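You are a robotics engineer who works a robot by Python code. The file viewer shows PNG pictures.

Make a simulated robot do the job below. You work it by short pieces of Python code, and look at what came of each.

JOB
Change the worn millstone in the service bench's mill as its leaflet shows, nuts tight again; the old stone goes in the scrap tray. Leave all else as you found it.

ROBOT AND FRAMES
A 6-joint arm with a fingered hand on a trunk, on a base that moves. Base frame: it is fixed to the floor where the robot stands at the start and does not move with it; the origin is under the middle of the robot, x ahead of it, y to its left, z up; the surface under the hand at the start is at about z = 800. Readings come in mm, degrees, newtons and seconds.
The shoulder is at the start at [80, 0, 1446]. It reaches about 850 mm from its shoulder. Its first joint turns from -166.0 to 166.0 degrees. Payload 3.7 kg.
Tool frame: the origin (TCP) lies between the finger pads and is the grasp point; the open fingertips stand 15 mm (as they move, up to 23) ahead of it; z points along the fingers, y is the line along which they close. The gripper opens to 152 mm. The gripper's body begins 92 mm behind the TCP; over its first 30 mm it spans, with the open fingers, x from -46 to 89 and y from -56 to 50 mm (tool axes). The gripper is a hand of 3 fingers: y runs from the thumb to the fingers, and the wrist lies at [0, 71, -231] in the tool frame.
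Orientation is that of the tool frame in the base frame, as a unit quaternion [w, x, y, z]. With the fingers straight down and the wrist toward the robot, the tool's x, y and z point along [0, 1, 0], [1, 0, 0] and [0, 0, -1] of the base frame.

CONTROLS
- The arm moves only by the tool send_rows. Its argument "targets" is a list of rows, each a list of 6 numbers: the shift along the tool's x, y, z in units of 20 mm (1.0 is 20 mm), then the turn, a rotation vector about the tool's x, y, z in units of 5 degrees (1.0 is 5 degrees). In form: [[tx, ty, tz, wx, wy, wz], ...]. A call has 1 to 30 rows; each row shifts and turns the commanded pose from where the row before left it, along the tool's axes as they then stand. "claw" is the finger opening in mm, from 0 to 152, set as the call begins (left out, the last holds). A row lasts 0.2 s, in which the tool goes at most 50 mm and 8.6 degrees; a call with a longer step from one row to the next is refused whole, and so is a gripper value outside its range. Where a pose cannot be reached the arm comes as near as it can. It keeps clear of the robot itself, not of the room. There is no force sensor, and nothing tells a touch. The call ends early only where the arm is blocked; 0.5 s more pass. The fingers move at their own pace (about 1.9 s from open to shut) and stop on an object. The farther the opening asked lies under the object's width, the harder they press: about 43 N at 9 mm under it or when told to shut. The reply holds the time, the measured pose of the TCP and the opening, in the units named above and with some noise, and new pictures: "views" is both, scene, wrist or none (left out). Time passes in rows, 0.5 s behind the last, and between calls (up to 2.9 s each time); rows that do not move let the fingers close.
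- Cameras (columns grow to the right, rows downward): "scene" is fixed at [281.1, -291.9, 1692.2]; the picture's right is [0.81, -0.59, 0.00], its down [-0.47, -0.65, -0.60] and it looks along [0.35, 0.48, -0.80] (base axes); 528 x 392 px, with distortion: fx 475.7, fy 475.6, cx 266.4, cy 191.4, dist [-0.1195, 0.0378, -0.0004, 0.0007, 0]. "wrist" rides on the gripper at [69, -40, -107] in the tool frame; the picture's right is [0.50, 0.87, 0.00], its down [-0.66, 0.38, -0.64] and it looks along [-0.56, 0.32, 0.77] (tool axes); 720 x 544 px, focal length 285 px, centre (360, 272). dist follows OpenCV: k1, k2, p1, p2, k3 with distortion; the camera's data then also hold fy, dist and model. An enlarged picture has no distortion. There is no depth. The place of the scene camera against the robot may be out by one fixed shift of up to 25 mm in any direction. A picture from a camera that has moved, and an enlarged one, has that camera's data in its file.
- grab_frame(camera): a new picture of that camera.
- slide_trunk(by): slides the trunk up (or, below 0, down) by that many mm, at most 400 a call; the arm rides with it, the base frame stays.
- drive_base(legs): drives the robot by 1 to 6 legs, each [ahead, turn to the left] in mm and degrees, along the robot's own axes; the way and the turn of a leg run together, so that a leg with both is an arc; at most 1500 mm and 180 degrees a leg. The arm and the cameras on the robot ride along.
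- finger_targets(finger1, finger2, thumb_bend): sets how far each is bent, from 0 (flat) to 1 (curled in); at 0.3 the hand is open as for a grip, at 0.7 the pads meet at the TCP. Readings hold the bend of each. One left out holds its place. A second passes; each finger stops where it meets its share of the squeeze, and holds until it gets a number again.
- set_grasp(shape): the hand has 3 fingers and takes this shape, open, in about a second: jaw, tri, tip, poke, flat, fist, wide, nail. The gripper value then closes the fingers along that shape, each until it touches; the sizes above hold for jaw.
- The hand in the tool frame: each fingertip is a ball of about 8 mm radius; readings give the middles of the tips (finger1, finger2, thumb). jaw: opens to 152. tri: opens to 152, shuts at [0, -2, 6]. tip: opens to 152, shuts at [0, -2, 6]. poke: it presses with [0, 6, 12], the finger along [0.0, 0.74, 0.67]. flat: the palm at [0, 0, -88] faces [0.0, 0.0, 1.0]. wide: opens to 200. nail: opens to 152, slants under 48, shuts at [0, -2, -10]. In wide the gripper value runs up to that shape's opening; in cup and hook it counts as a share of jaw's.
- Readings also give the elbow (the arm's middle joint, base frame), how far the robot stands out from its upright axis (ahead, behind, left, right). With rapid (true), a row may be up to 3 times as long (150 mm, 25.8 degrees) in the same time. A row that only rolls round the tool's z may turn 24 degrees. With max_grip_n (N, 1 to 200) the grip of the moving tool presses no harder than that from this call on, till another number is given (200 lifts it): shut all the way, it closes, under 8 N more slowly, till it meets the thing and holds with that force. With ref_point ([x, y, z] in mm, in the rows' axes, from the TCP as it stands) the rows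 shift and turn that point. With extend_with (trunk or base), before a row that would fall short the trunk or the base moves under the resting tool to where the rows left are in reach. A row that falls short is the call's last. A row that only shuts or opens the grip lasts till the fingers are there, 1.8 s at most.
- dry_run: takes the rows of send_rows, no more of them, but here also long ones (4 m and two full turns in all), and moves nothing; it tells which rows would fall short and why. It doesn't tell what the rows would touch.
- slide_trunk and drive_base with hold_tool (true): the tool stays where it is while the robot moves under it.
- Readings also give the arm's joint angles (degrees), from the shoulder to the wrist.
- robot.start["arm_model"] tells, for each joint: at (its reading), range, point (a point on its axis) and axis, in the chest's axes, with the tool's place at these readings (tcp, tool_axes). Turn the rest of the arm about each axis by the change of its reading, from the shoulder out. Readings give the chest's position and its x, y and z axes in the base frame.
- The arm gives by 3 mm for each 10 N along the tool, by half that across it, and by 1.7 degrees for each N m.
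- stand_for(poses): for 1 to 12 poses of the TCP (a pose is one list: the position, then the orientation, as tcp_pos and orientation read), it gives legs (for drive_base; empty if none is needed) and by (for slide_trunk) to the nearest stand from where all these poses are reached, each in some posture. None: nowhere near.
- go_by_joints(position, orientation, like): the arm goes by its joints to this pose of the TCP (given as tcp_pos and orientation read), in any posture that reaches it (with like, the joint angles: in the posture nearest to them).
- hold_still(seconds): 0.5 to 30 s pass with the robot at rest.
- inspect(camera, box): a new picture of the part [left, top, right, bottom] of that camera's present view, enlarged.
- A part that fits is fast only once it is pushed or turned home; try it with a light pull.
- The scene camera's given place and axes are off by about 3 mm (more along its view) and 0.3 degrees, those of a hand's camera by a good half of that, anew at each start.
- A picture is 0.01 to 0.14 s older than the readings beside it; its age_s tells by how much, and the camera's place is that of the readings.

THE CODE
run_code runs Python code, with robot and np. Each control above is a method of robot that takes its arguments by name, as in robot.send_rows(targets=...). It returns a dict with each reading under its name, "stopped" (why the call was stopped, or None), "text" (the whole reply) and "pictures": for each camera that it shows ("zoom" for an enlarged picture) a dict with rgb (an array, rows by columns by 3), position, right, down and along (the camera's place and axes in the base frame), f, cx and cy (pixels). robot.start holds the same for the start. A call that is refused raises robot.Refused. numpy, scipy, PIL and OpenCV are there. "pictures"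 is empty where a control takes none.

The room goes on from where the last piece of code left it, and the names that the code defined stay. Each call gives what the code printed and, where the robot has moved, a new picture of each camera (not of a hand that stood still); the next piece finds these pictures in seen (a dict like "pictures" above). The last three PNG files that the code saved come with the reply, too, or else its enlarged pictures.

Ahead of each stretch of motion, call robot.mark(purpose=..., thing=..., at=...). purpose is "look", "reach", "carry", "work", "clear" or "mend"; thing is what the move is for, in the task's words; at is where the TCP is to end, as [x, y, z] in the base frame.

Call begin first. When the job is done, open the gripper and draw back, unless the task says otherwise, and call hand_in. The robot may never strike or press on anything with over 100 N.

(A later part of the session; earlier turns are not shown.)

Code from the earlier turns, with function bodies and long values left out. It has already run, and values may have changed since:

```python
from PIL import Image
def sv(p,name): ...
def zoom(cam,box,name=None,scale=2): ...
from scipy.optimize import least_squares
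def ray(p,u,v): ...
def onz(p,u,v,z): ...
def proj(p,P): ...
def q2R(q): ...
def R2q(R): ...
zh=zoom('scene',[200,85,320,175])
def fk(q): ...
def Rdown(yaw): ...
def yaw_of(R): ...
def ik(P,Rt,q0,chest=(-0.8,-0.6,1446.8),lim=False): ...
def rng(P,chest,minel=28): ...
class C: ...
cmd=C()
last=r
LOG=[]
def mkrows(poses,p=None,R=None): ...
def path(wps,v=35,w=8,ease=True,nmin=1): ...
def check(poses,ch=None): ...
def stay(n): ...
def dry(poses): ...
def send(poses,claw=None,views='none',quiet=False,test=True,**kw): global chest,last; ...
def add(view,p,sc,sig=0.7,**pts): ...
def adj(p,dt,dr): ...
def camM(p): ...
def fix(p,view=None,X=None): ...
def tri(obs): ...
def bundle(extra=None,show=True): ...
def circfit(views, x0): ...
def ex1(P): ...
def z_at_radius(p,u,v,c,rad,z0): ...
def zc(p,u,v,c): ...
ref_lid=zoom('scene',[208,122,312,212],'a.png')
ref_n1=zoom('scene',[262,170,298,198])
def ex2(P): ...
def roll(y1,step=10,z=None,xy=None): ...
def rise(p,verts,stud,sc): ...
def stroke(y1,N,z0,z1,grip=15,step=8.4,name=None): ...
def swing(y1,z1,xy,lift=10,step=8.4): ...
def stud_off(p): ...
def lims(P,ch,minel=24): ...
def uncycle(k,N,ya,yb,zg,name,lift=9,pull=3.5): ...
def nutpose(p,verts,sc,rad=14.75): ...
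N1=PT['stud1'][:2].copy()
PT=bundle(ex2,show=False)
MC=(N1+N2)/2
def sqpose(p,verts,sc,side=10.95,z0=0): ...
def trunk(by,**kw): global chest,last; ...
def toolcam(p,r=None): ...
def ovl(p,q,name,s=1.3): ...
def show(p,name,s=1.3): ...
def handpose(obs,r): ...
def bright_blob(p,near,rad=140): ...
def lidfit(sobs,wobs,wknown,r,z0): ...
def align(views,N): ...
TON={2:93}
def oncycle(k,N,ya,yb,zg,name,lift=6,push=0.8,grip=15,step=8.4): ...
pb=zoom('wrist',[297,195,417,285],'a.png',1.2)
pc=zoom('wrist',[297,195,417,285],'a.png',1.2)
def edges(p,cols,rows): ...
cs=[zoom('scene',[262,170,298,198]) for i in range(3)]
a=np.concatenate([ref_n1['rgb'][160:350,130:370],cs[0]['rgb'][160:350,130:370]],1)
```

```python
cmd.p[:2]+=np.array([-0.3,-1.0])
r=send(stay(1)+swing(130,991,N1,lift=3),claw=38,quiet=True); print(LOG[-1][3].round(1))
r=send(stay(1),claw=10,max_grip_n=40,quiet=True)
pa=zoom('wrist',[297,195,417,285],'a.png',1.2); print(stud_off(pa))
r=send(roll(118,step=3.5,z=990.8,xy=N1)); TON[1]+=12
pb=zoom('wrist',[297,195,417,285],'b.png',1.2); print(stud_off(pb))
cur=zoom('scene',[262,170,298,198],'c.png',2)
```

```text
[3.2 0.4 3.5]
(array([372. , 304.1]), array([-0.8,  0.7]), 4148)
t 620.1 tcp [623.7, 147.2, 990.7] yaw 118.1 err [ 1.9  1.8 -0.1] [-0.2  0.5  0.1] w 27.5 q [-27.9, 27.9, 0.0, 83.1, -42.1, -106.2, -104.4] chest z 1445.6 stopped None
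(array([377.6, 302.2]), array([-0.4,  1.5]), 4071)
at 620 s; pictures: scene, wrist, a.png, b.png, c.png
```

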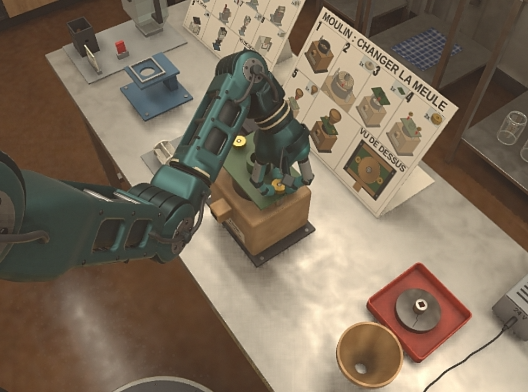

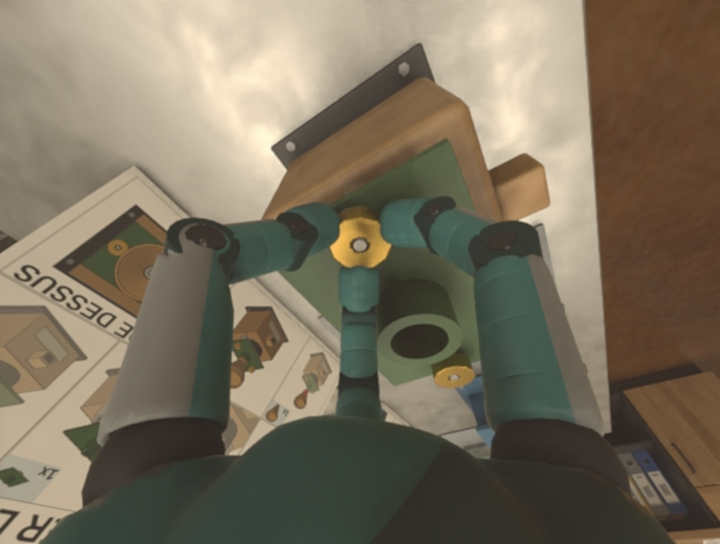

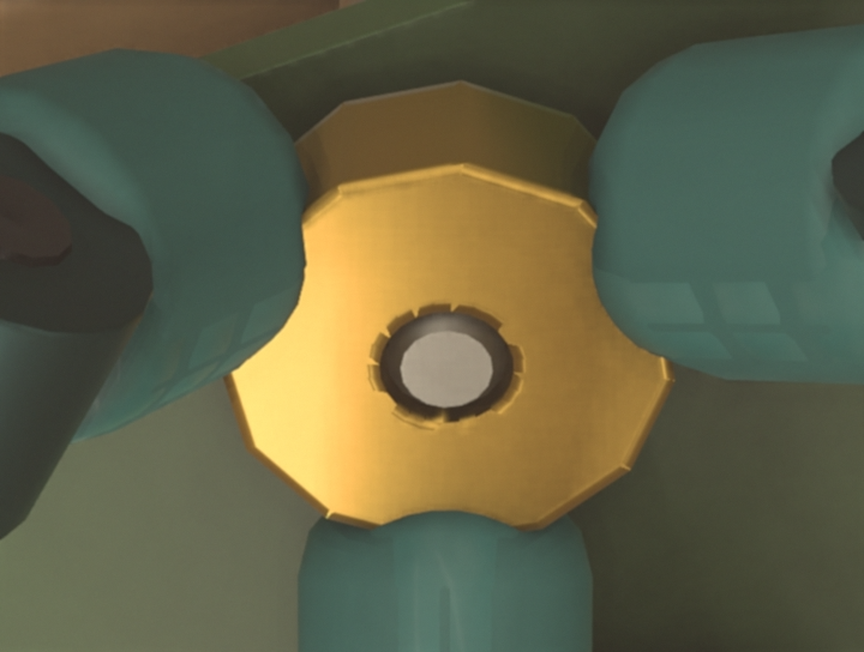

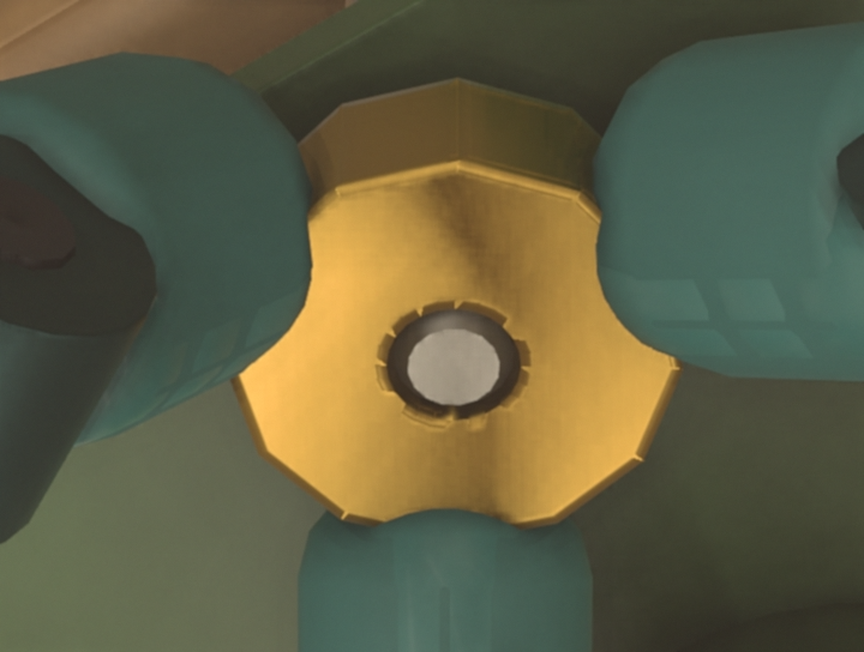

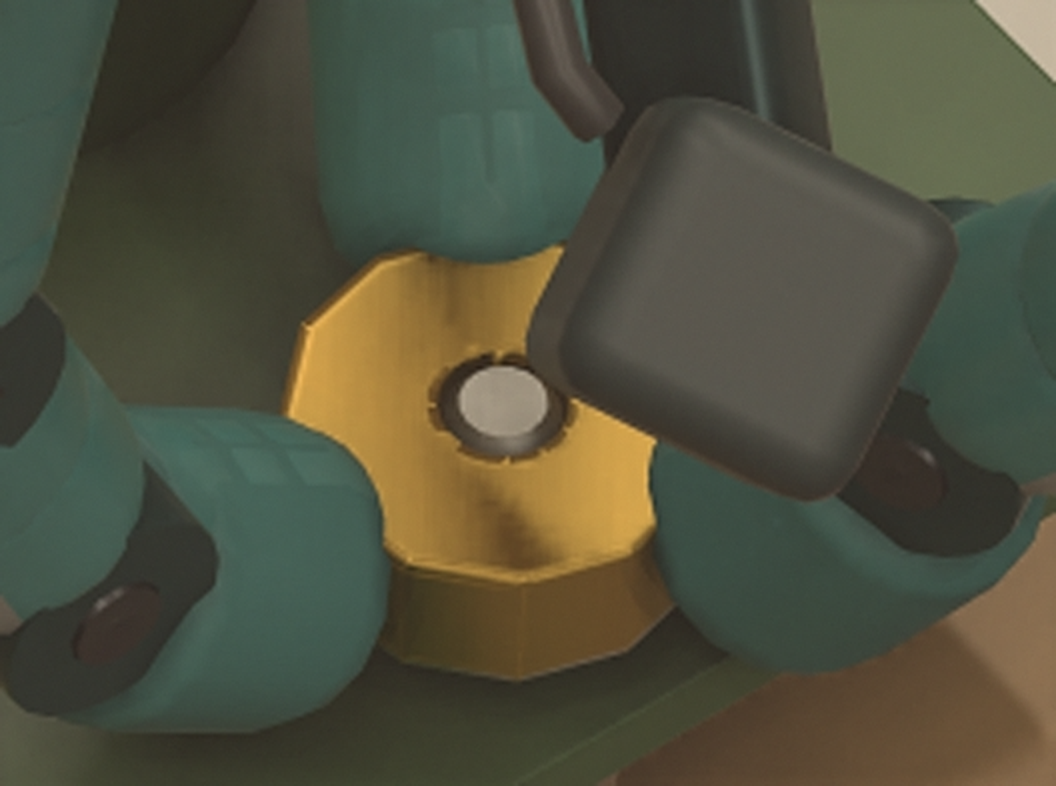

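```python
hp=zoom('scene',[320,310,424,392],'a.png',2)
```

```text
at 620 s; pictures: a.png
```

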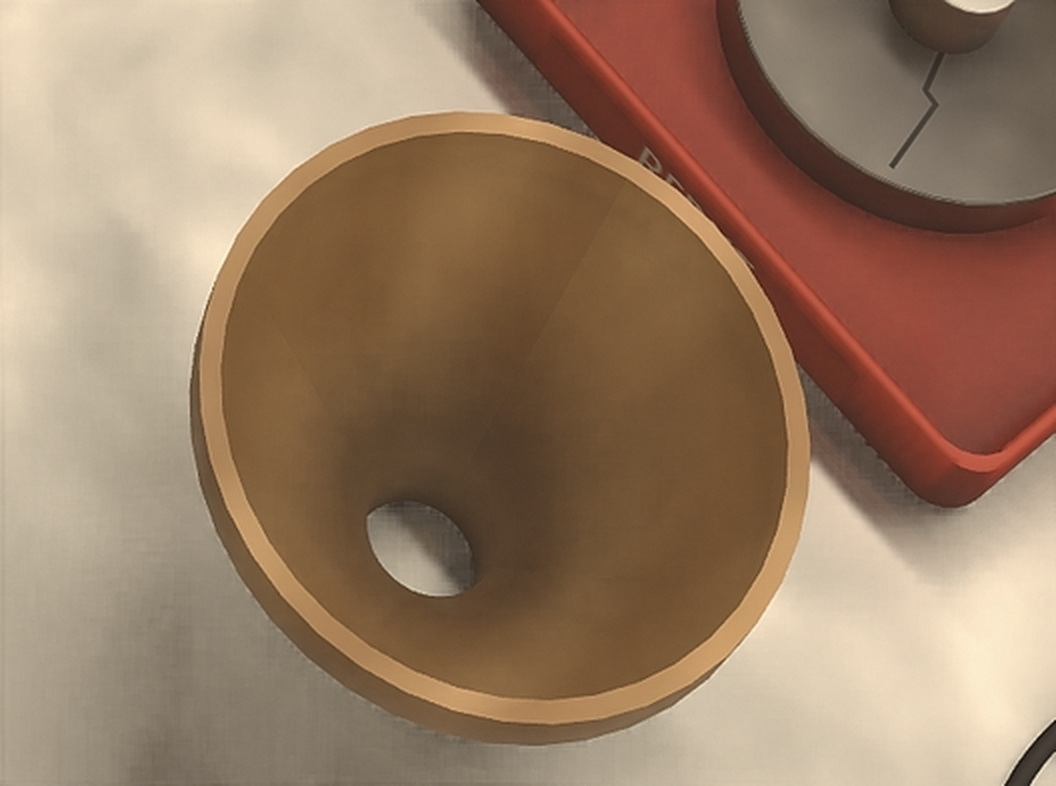

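```python
f=fix(hp)
pts=np.array([(470,111),(300,170),(205,330),(203,420),(260,570),(420,700),(540,723),(690,672),(790,540),(809,440),(770,305),(640,165)])/2
for z in (898,900,902):
    P=np.array([onz(f,u,v,z)[:2] for u,v in pts]); s=least_squares(lambda x:np.linalg.norm(P-x[:2],axis=1)-x[2],[570,-180,55]); print(z,s.x.round(1),np.abs(s.fun).max().round(1))
print(cmd.p,LOG[-1])
```

```text
898 [ 572.8 -176.8   55.6] 1.0
900 [ 572.1 -177.1   55.5] 1.0
902 [ 571.3 -177.4   55.4] 1.0
[621.793 145.422 990.8  ] (620.1, array([621.793, 145.422, 990.8  ]), np.float64(118.00000000000001), array([ 1.907,  1.778, -0.1  ]), array([-0.25 ,  0.528,  0.128]), 27.5)
at 620 s; pictures: none, as the robot has not moved
```

```python
robot.mark(purpose="clear",thing="near nut",at=[620,132,1028])
r=send(stay(1)+path([(622,144,1010,118),(620,132,1028,119)],v=16),claw=40,quiet=True)
e=LOG[-1][3].copy(); print(e)
cmd.p=cmd.p+0.7*np.array([2.3,1.0,1.0])
robot.mark(purpose="reach",thing="hopper",at=[571.3,-178.5,896])
r=send(path([(600,20,1030,126),(574,-155,985,134),(571.3,-178.5,945,135)],v=40),claw=140)
hp2=zoom('scene',[290,250,450,392],'a.png',2)
```

```text
[0.7 1.4 1.6]
t 625.2 tcp [570.0, -177.2, 947.3] yaw 134.9 err [-1.3  1.3  2.3] [-0.   0.4 -0.1] w 139.5 q [21.3, 10.0, 0.0, 101.2, -15.7, -74.6, -157.2] chest z 1445.6 stopped None
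at 625 s; pictures: scene, wrist, a.png
```

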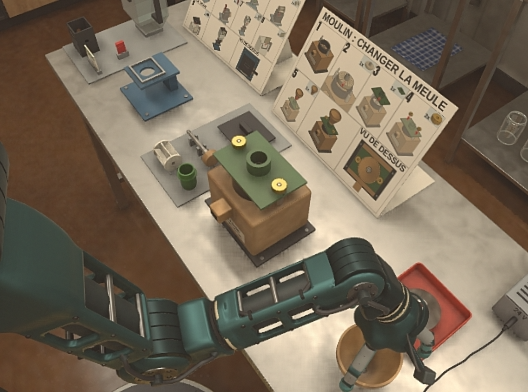

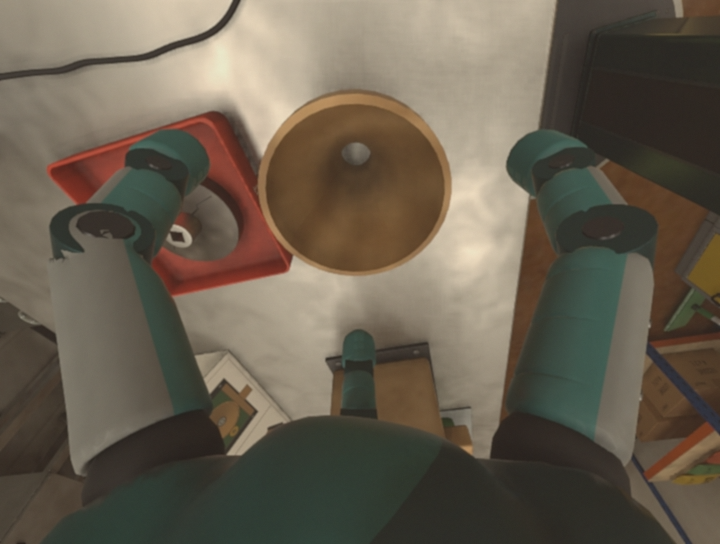

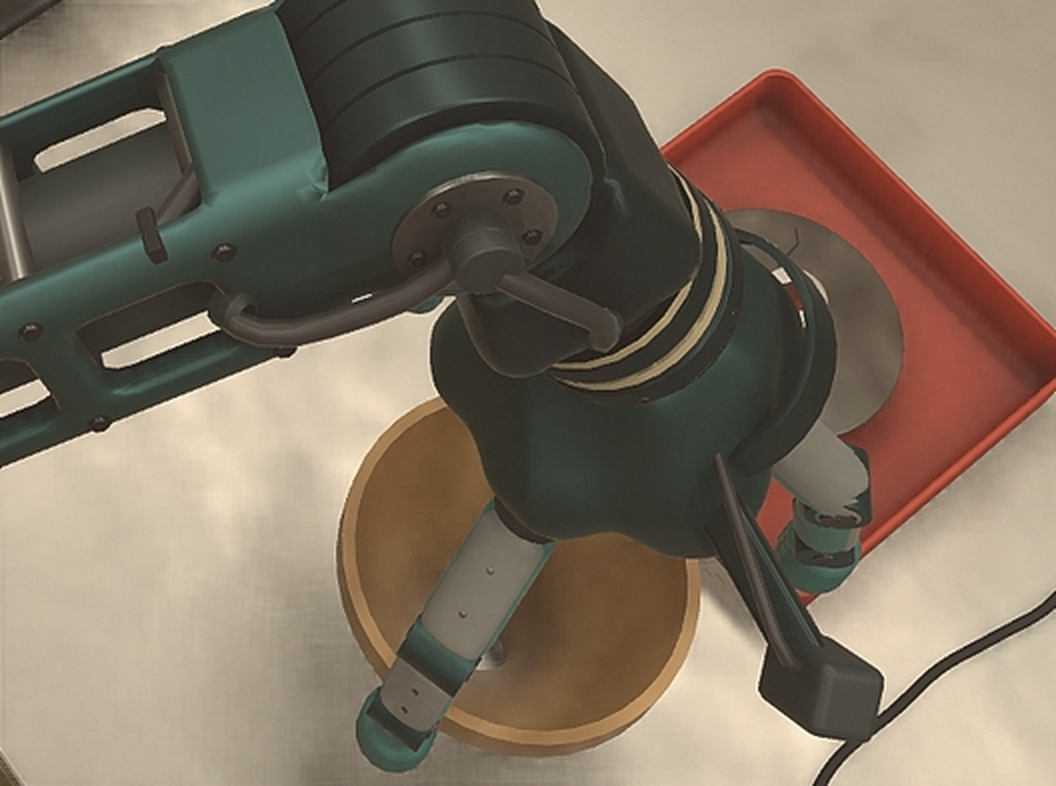

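```python
wz=zoom('wrist',[225,80,485,285],'a.png',1.5)
lid2=zoom('scene',[208,122,312,212],'b.png',2)
col=zoom('scene',[238,142,282,182],'c.png',2)
```

```text
at 625 s; pictures: a.png, b.png, c.png
```

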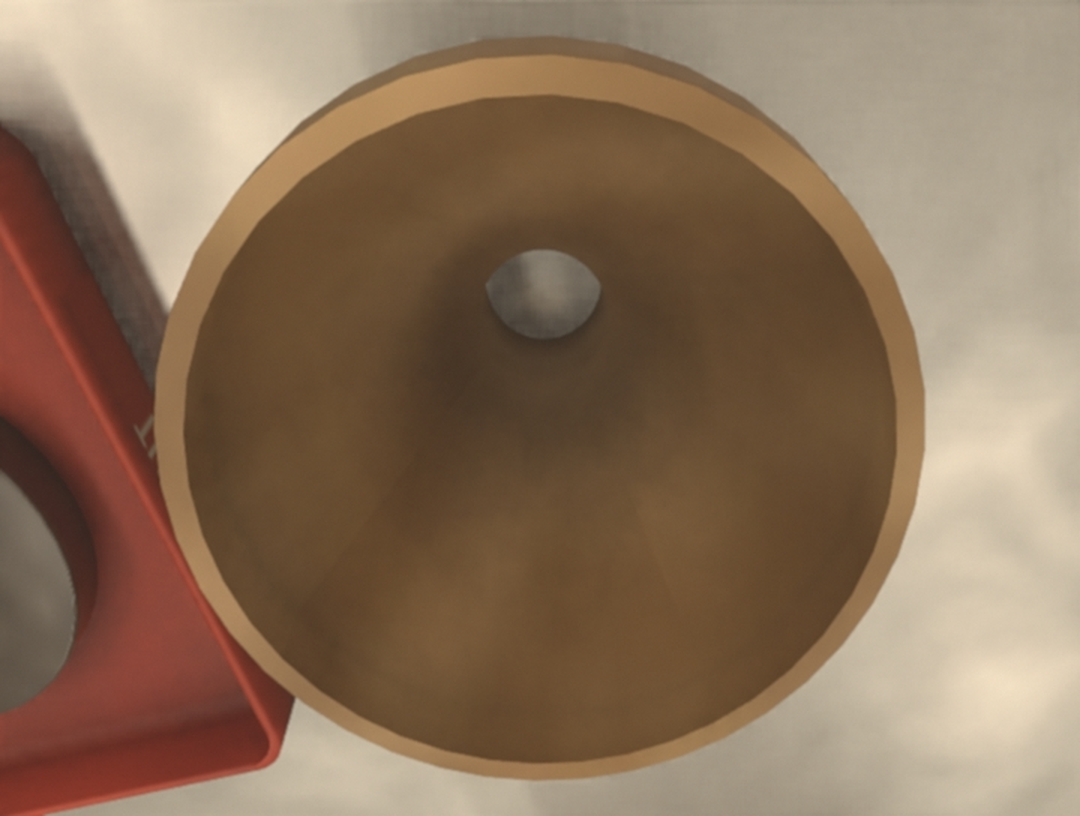

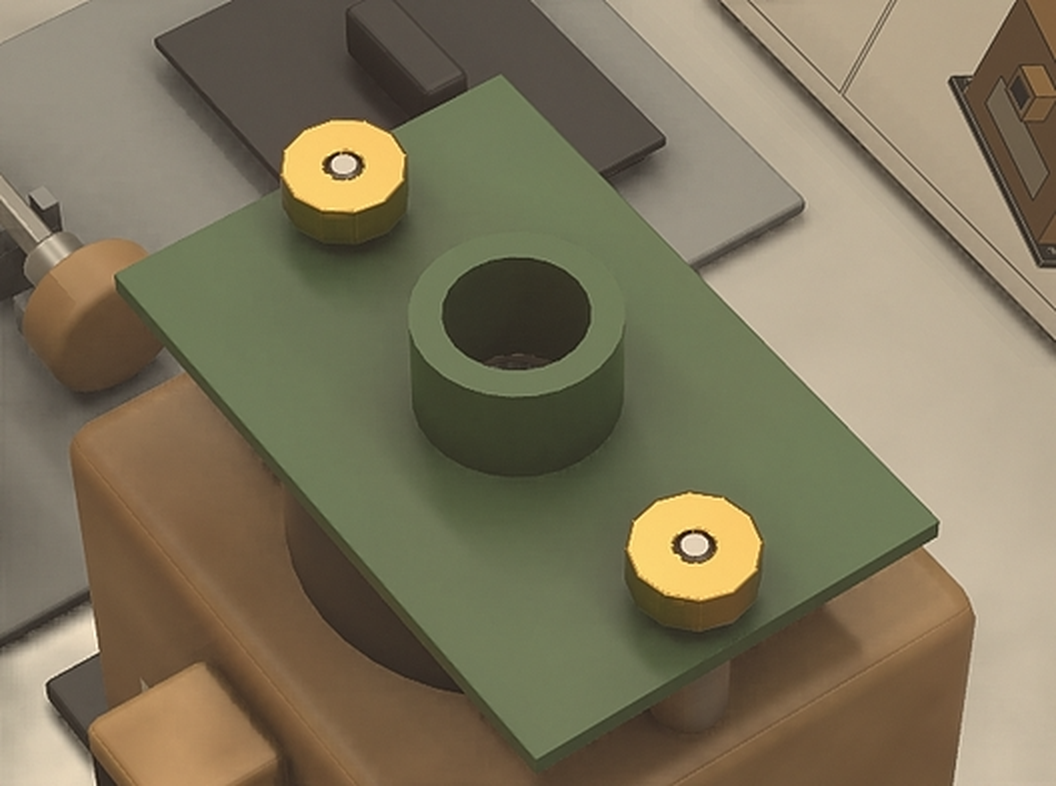

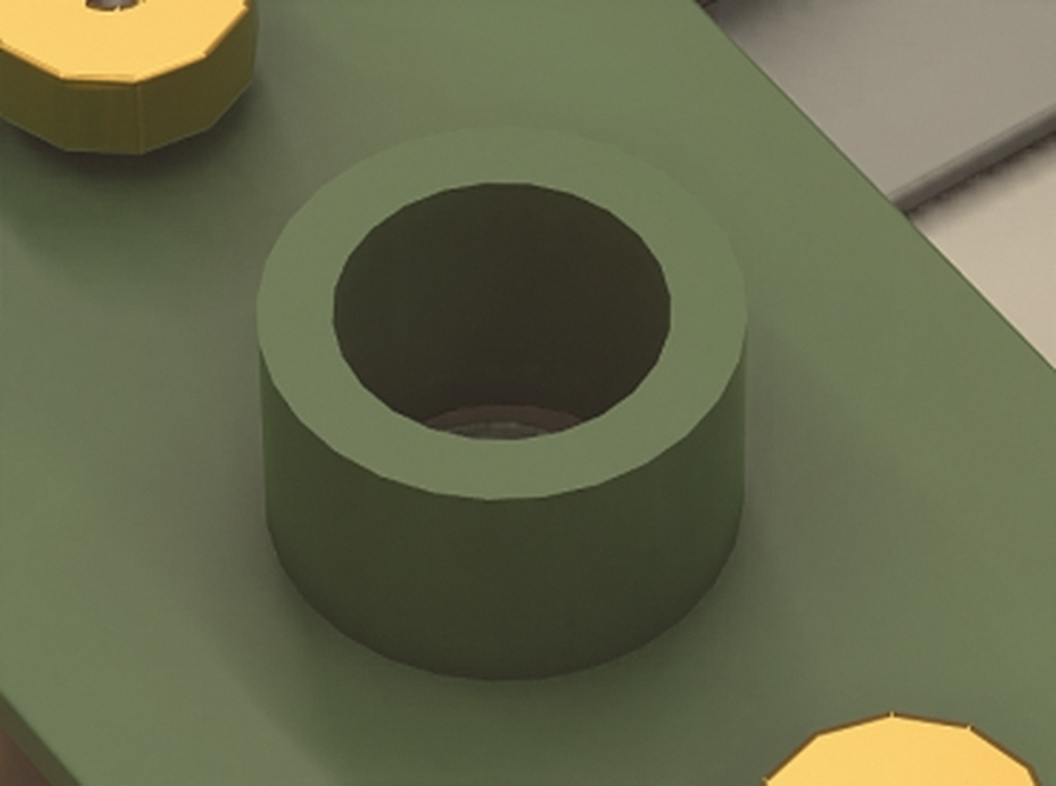

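```python
def cfit(p,pts,z):
    P=np.array([onz(p,u,v,z)[:2] for u,v in pts]); s=least_squares(lambda x:np.linalg.norm(P-x[:2],axis=1)-x[2],[*P.mean(0),20]); return s.x.round(2),np.abs(s.fun).max().round(2)
fw=fix(wz)
inner=np.array([(540,95),(330,170),(200,330),(184,430),(250,625),(400,738),(545,763),(720,722),(860,580),(897,430),(850,270),(720,140)])/1.5
outer=np.array([(540,55),(155,410),(545,779),(925,410),(810,680),(290,690)])/1.5
fs=fix(hp); sin=np.array([(470,132),(221,385),(540,699),(787,445),(300,590),(640,190),(290,210),(720,610)])/2
for z in (896,898,900,902):
    print(z,cfit(fw,inner,z),cfit(fw,outer,z),cfit(fs,sin,z))
fc=fix(col)
hole=np.array([(502,182),(333,312),(502,439),(671,310),(385,218),(620,220),(390,408),(618,405)])/2
for z in (999,1000,1001): print('collar',z,cfit(fc,hole,z))
print('MC',MC, last['tcp_pos'])
ovl(ref_lid,lid2,'a.png',2)
```

```text
896 (array([ 573.57, -176.15,   52.8 ]), np.float64(0.8)) (array([ 573.37, -176.61,   56.78]), np.float64(0.25)) (array([ 573.31, -176.59,   51.71]), np.float64(1.25))
898 (array([ 573.29, -177.12,   52.13]), np.float64(0.79)) (array([ 573.09, -177.57,   56.06]), np.float64(0.25)) (array([ 572.57, -176.84,   51.58]), np.float64(1.25))
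900 (array([ 573.01, -178.09,   51.46]), np.float64(0.78)) (array([ 572.81, -178.54,   55.34]), np.float64(0.25)) (array([ 571.83, -177.09,   51.45]), np.float64(1.25))
902 (array([ 572.74, -179.06,   50.79]), np.float64(0.77)) (array([ 572.54, -179.5 ,   54.62]), np.float64(0.24)) (array([ 571.09, -177.34,   51.32]), np.float64(1.24))
collar 999 (array([623.55, 213.21,  16.54]), np.float64(0.13))
collar 1000 (array([623.05, 212.5 ,  16.51]), np.float64(0.13))
collar 1001 (array([622.55, 211.79,  16.49]), np.float64(0.13))
MC [622.516 213.682] [570.0, -177.2, 947.3]
at 625 s; pictures: a.png
```

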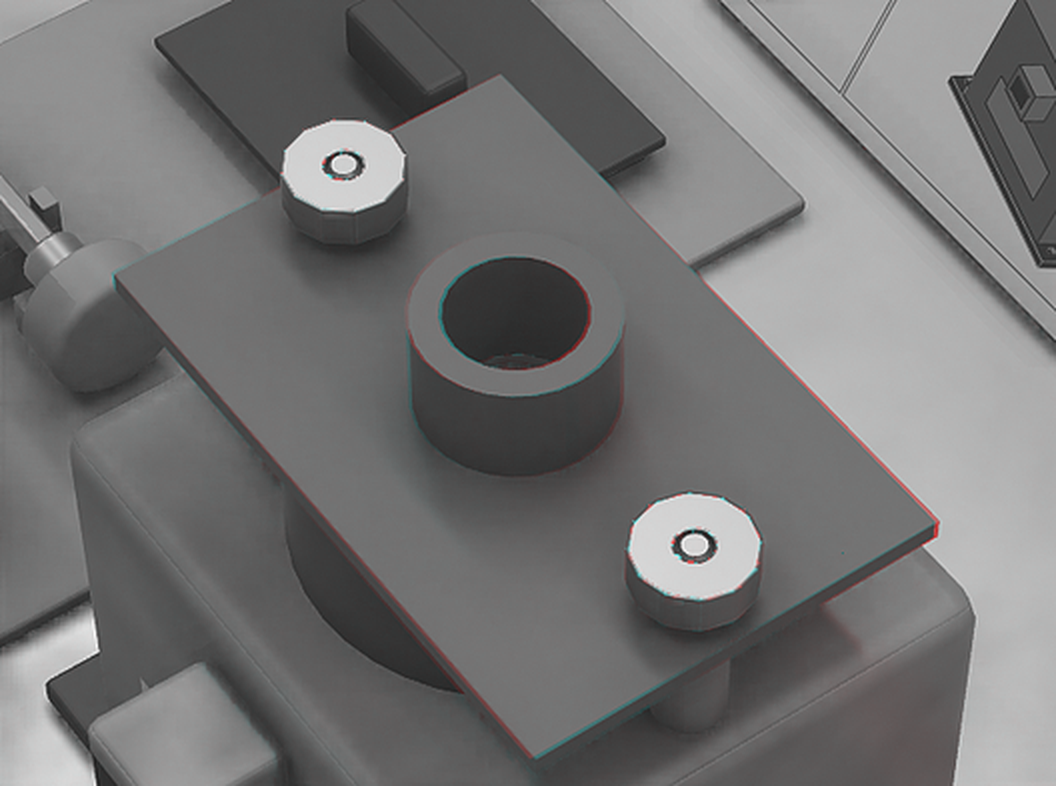

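```python
cmd.p=cmd.p+np.array([-1.3,1.0,1.8])
r=send(path([(571.6,-179,925,135),(571.6,-179,896,135)],v=22),claw=134)
r=send(stay(2),claw=98,max_grip_n=15)
print(r['text'])
wg=zoom('wrist',[170,90,550,380],'a.png',1.5)
hp3=zoom('scene',[290,270,450,392],'b.png',2)
```

```text
t 626.5 tcp [572.7, -179.2, 896.6] yaw 134.9 err [ 1.1 -0.2  0.6] [-0.1  0.2 -0.1] w 131.3 q [21.3, 9.1, 0.0, 91.1, -17.0, -63.9, -153.8] chest z 1445.6 stopped None
t 628.4 tcp [572.3, -178.7, 896.5] yaw 134.8 err [0.7 0.3 0.5] [-0.2  0.2 -0.2] w 102.5 q [21.3, 9.0, 0.0, 91.3, -17.1, -63.9, -153.8] chest z 1445.6 stopped None
time: 628.4
tcp_pos: [572.3, -178.7, 896.5]
orientation: [-0.002, -0.381, 0.925, -0.001]
width: 102.5
shape: jaw
bend: [0.44, 0.43, 0.44]
fingertips: [[51.2, 29.0, 5.4], [-51.9, 30.4, 5.8], [-0.2, -61.4, 6.5]]
joint angles: [21.3, 9.0, 0.0, 91.3, -17.1, -63.9, -153.8]
elbow: [278.6, -27.3, 1114.7]
joints allow a turn about the tool's z of: [100.0, -10.0]
trunk travel left (down, up): [-807.0, 33.0]
robot x, y, heading: [114.4, -0.3, 0.1]
stands out: [524.0, 268.0, 304.0, 304.0]
chest position: [115.7, 0.1, 1445.6]
chest axes: [[1.0, 0.0, 0.0001], [0.0, 1.0, 0.0], [-0.0001, 0.0, 1.0]]
at 628 s; pictures: scene, wrist, a.png, b.png
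```

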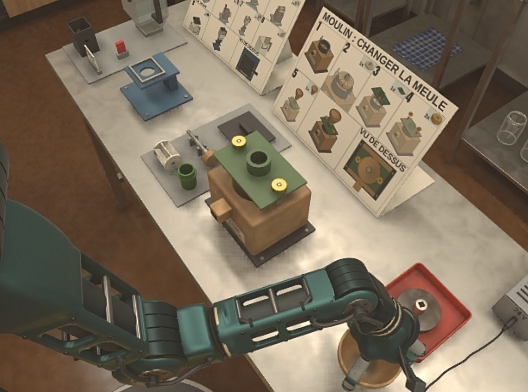

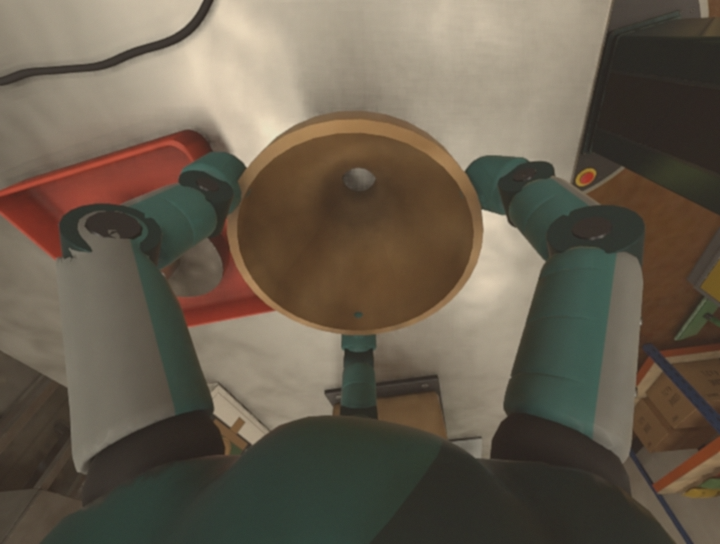

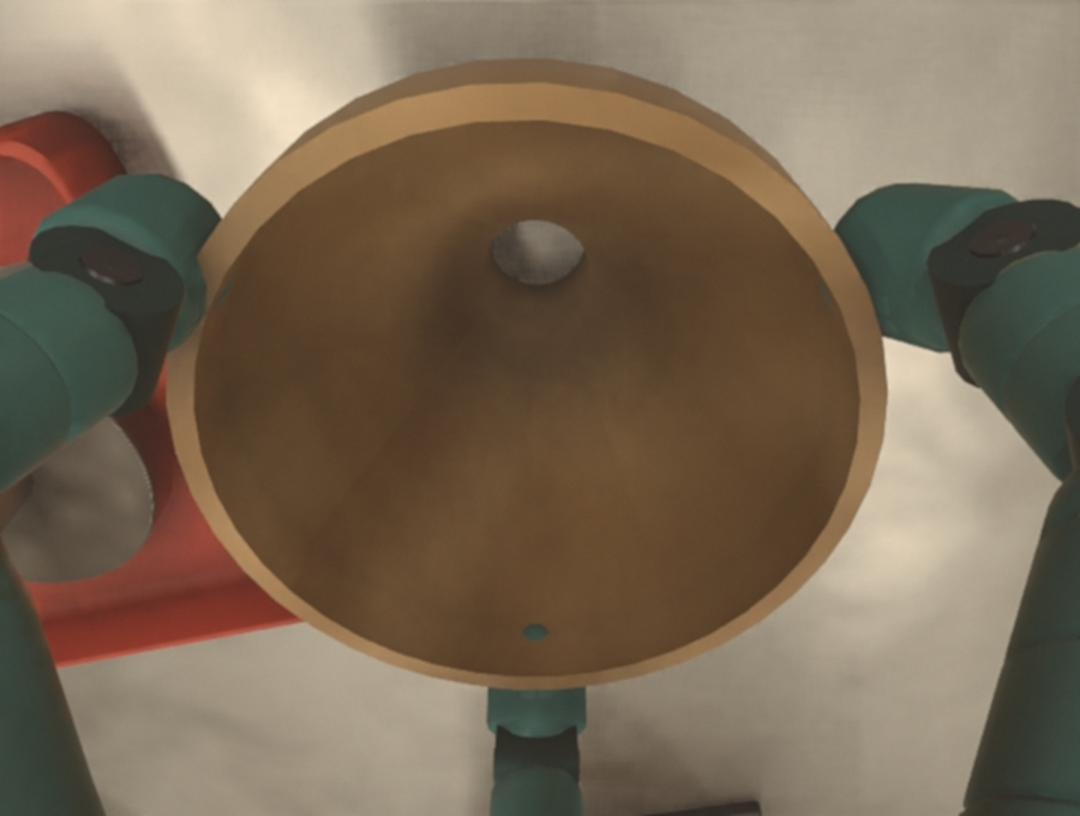

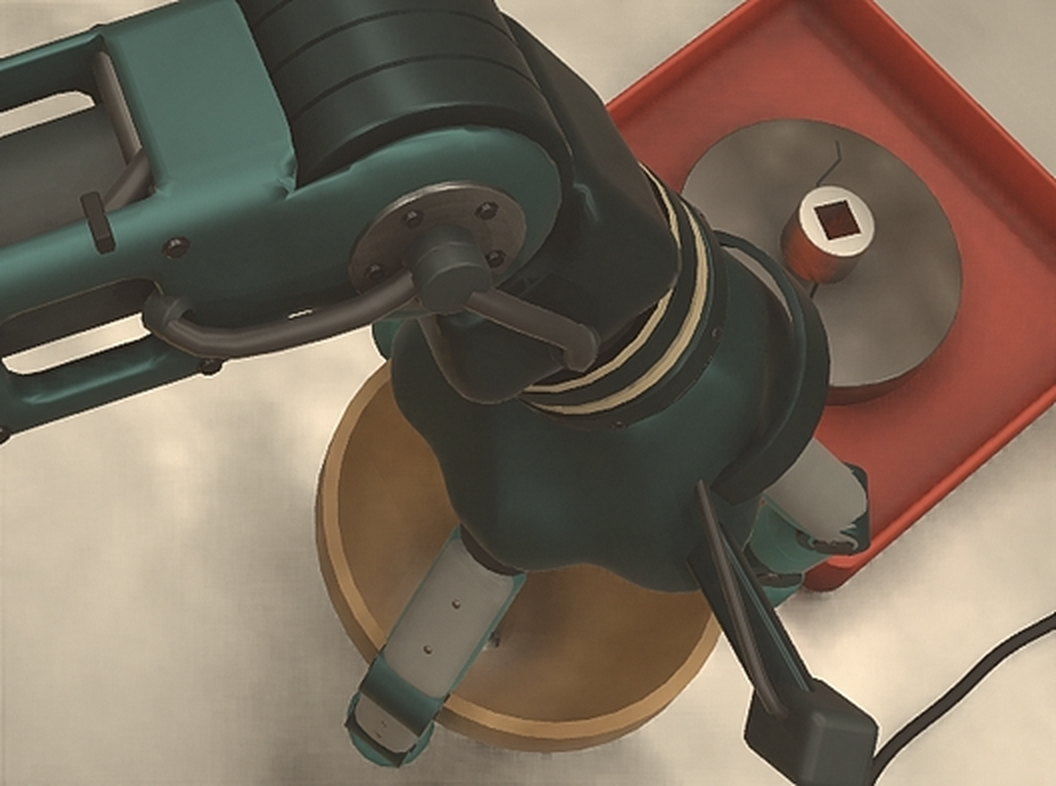

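```python
robot.mark(purpose="carry",thing="hopper",at=[623,212,1083])
HT=np.array([622.5,211.5])
ps=path([(571.8,-179,925,135),(575,-155,975,136),(600,20,1085,148),(620,170,1128,158),(*HT,1108,160)],v=32)
print(len(ps))
r=send(ps)
wg2=zoom('wrist',[170,90,550,380],'a.png',1.5)
sh=zoom('scene',[200,75,320,185],'b.png',2)
```

```text
17
t 632.4 tcp [623.3, 211.9, 1107.2] yaw 160.2 err [ 0.8  0.4 -0.8] [-0.2  0.   0.2] w 102.1 q [-33.2, 33.7, 0.0, 100.2, -32.2, -104.7, -143.5] chest z 1446.4 stopped None
at 632 s; pictures: scene, wrist, a.png, b.png
```

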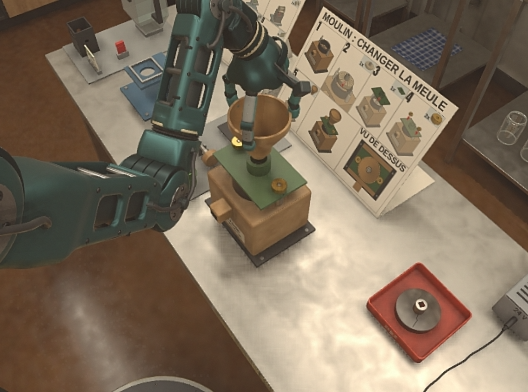

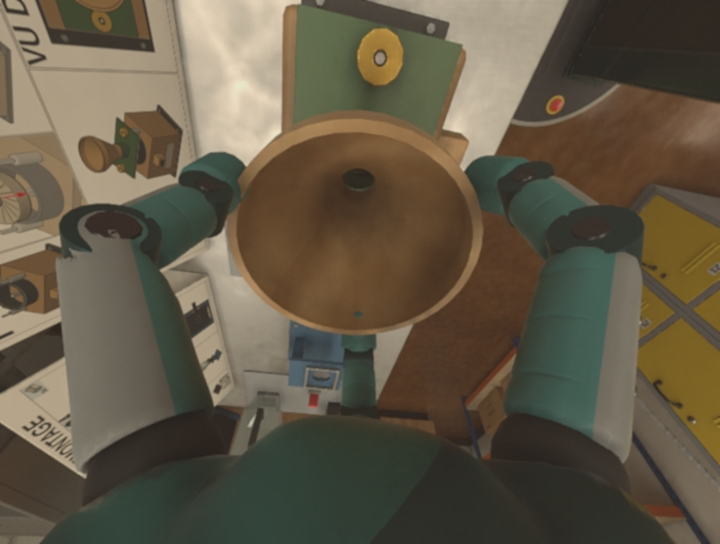

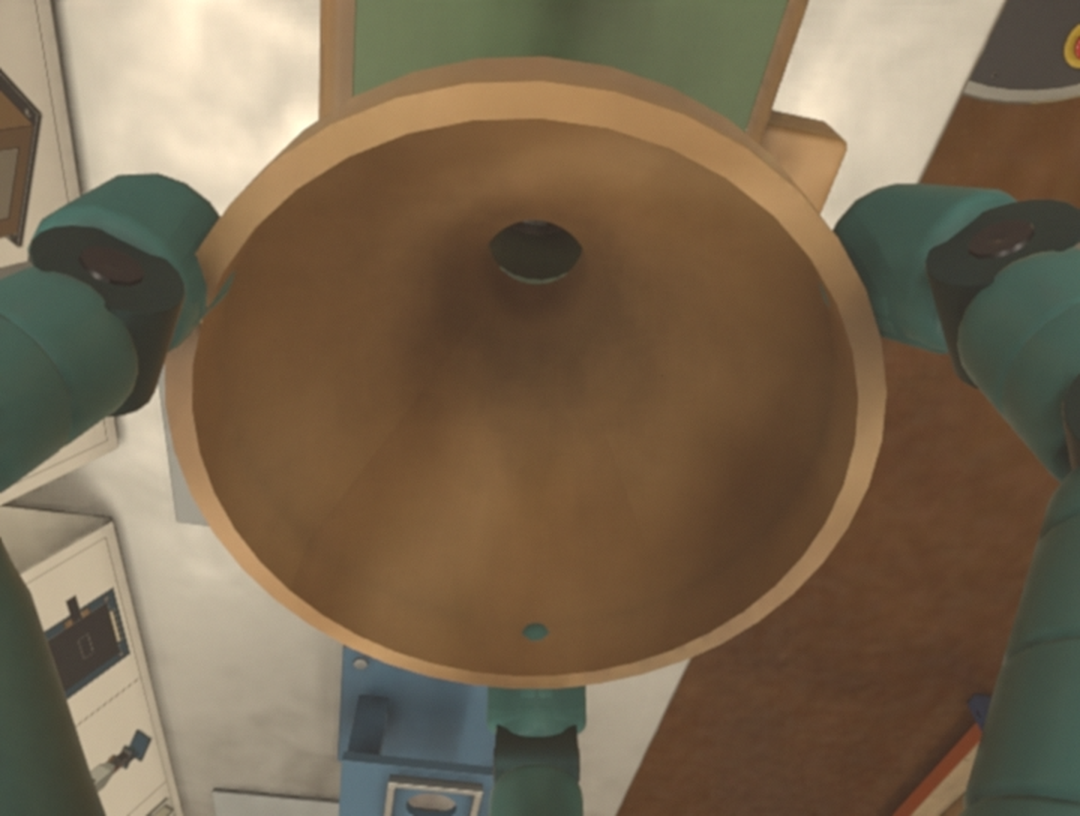

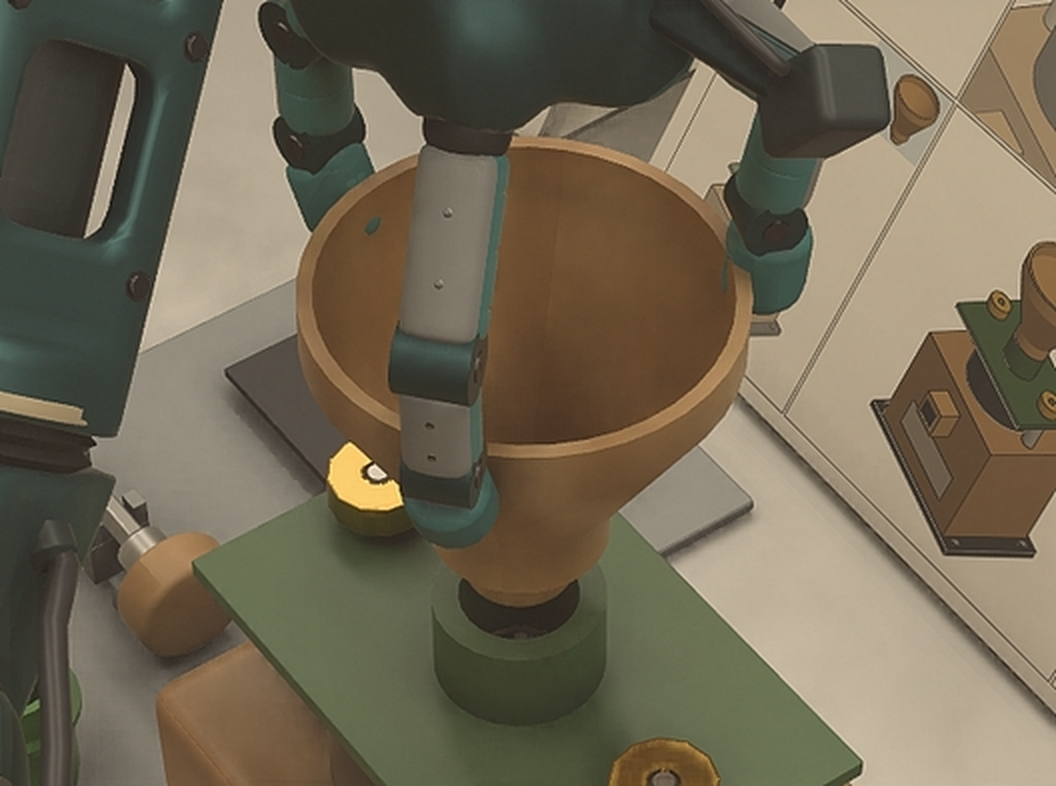

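```python
s2=zoom('scene',[238,142,282,182],'a.png',2)
w2=zoom('wrist',[330,158,390,203],'b.png',1.5)
w3=zoom('wrist',[270,0,480,130],'c.png',1.5)
```

```text
at 632 s; pictures: a.png, b.png, c.png
```

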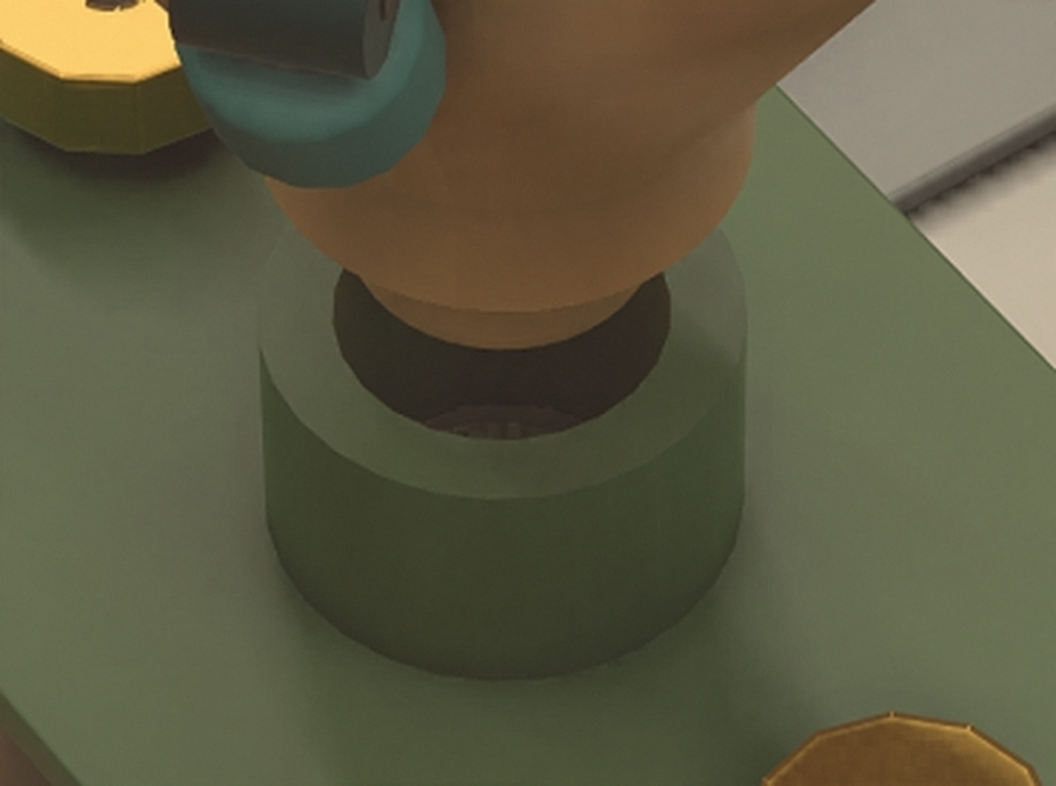

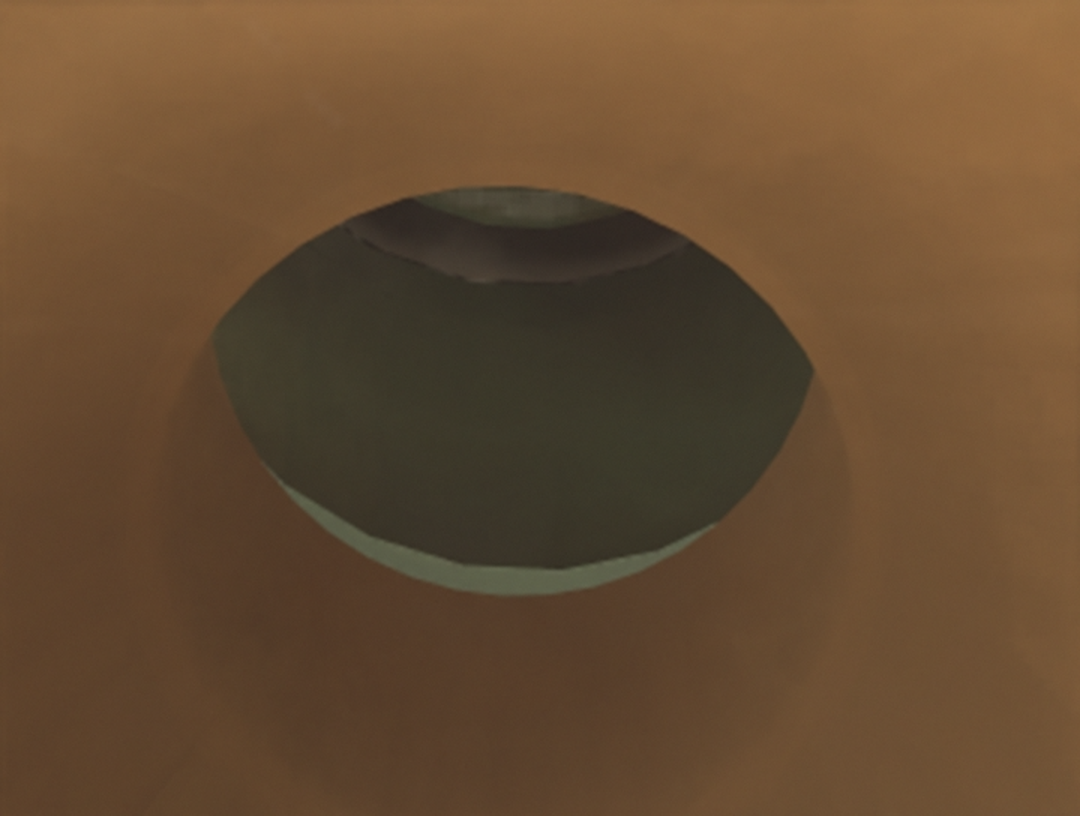

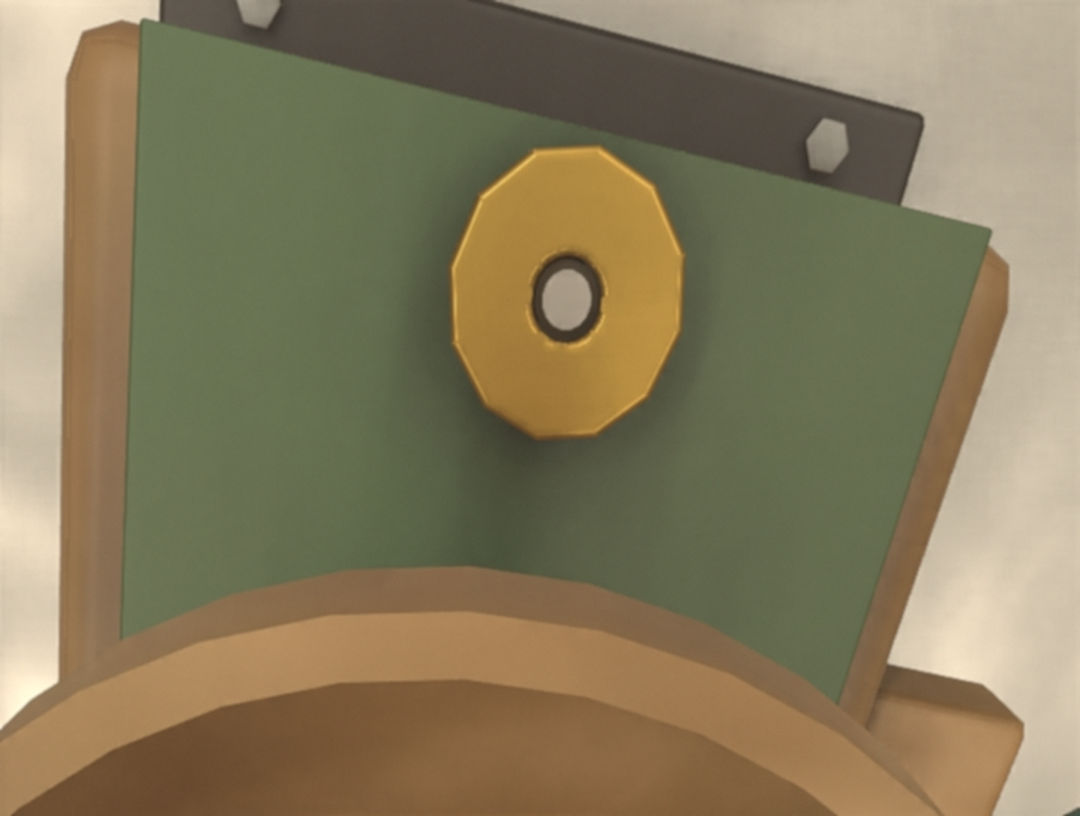

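```python
def cfitr(p,pts,z,rad):
    P=np.array([onz(p,u,v,z)[:2] for u,v in pts]); s=least_squares(lambda x:np.linalg.norm(P-x[:2],axis=1)-rad,[623,213]); return s.x.round(2),np.abs(s.fun).max().round(2)
f2=fix(s2); fw=fix(w2)
sp=np.array([(363,277),(400,318),(450,342),(502,349),(560,340),(605,318),(641,281)])/2
wi=np.array([(214,340),(263,463),(400,572),(520,596),(640,572),(750,492),(814,372)])/1.5
wc=np.array([(268,467),(370,535),(465,566),(565,569),(660,550),(715,523)])/1.5
for z in (1009.5,1010.5,1011.5):
    print(z,'scene',cfit(f2,sp,z),cfitr(f2,sp,z,15.5),'wrist',cfit(fw,wi,z))
for z in (999,1000): print('collar wrist',z,cfit(fw,wc,z),cfitr(fw,wc,z,16.5))
print('stud via wrist',onz(fix(w3),567/1.5,299/1.5,987.9),PT['stud1'])
```

```text
1009.5 scene (array([624.04, 213.47,  14.55]), np.float64(0.04)) (array([624.74, 214.41]), np.float64(0.45)) wrist (array([623.37, 214.1 ,  12.35]), np.float64(0.03))
1010.5 scene (array([623.53, 212.75,  14.53]), np.float64(0.04)) (array([624.25, 213.72]), np.float64(0.46)) wrist (array([623.44, 213.72,  12.29]), np.float64(0.03))
1011.5 scene (array([623.03, 212.03,  14.51]), np.float64(0.04)) (array([623.76, 213.02]), np.float64(0.47)) wrist (array([623.5 , 213.33,  12.23]), np.float64(0.03))
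collar wrist 999 (array([622.85, 213.99,  15.94]), np.float64(0.06)) (array([622.89, 213.38]), np.float64(0.1))
collar wrist 1000 (array([622.92, 213.63,  15.86]), np.float64(0.06)) (array([622.96, 212.93]), np.float64(0.11))
stud via wrist [621.632 146.245 987.9  ] [621.711 145.508 987.864]
at 632 s; pictures: none, as the robot has not moved
```

```python
HT=HT+[-0.3,-0.3]
r=send(path([(*HT,1088,160)],v=5)+[(np.array([*HT,z]),Rdown(160)) for z in (1085.5,1083.5,1082,1081)])
s3=zoom('scene',[238,142,282,182],'a.png',2)
sh2=zoom('scene',[200,85,320,175],'b.png',2)
show(zh,'c.png',2)
```

```text
t 634.7 tcp [622.9, 210.7, 1080.5] yaw 160.2 err [ 0.7 -0.5 -0.5] [0.  0.  0.2] w 102.1 q [-33.0, 31.3, 0.0, 98.0, -31.4, -100.7, -141.1] chest z 1445.3 stopped None
at 635 s; pictures: scene, wrist, a.png, b.png, c.png
```

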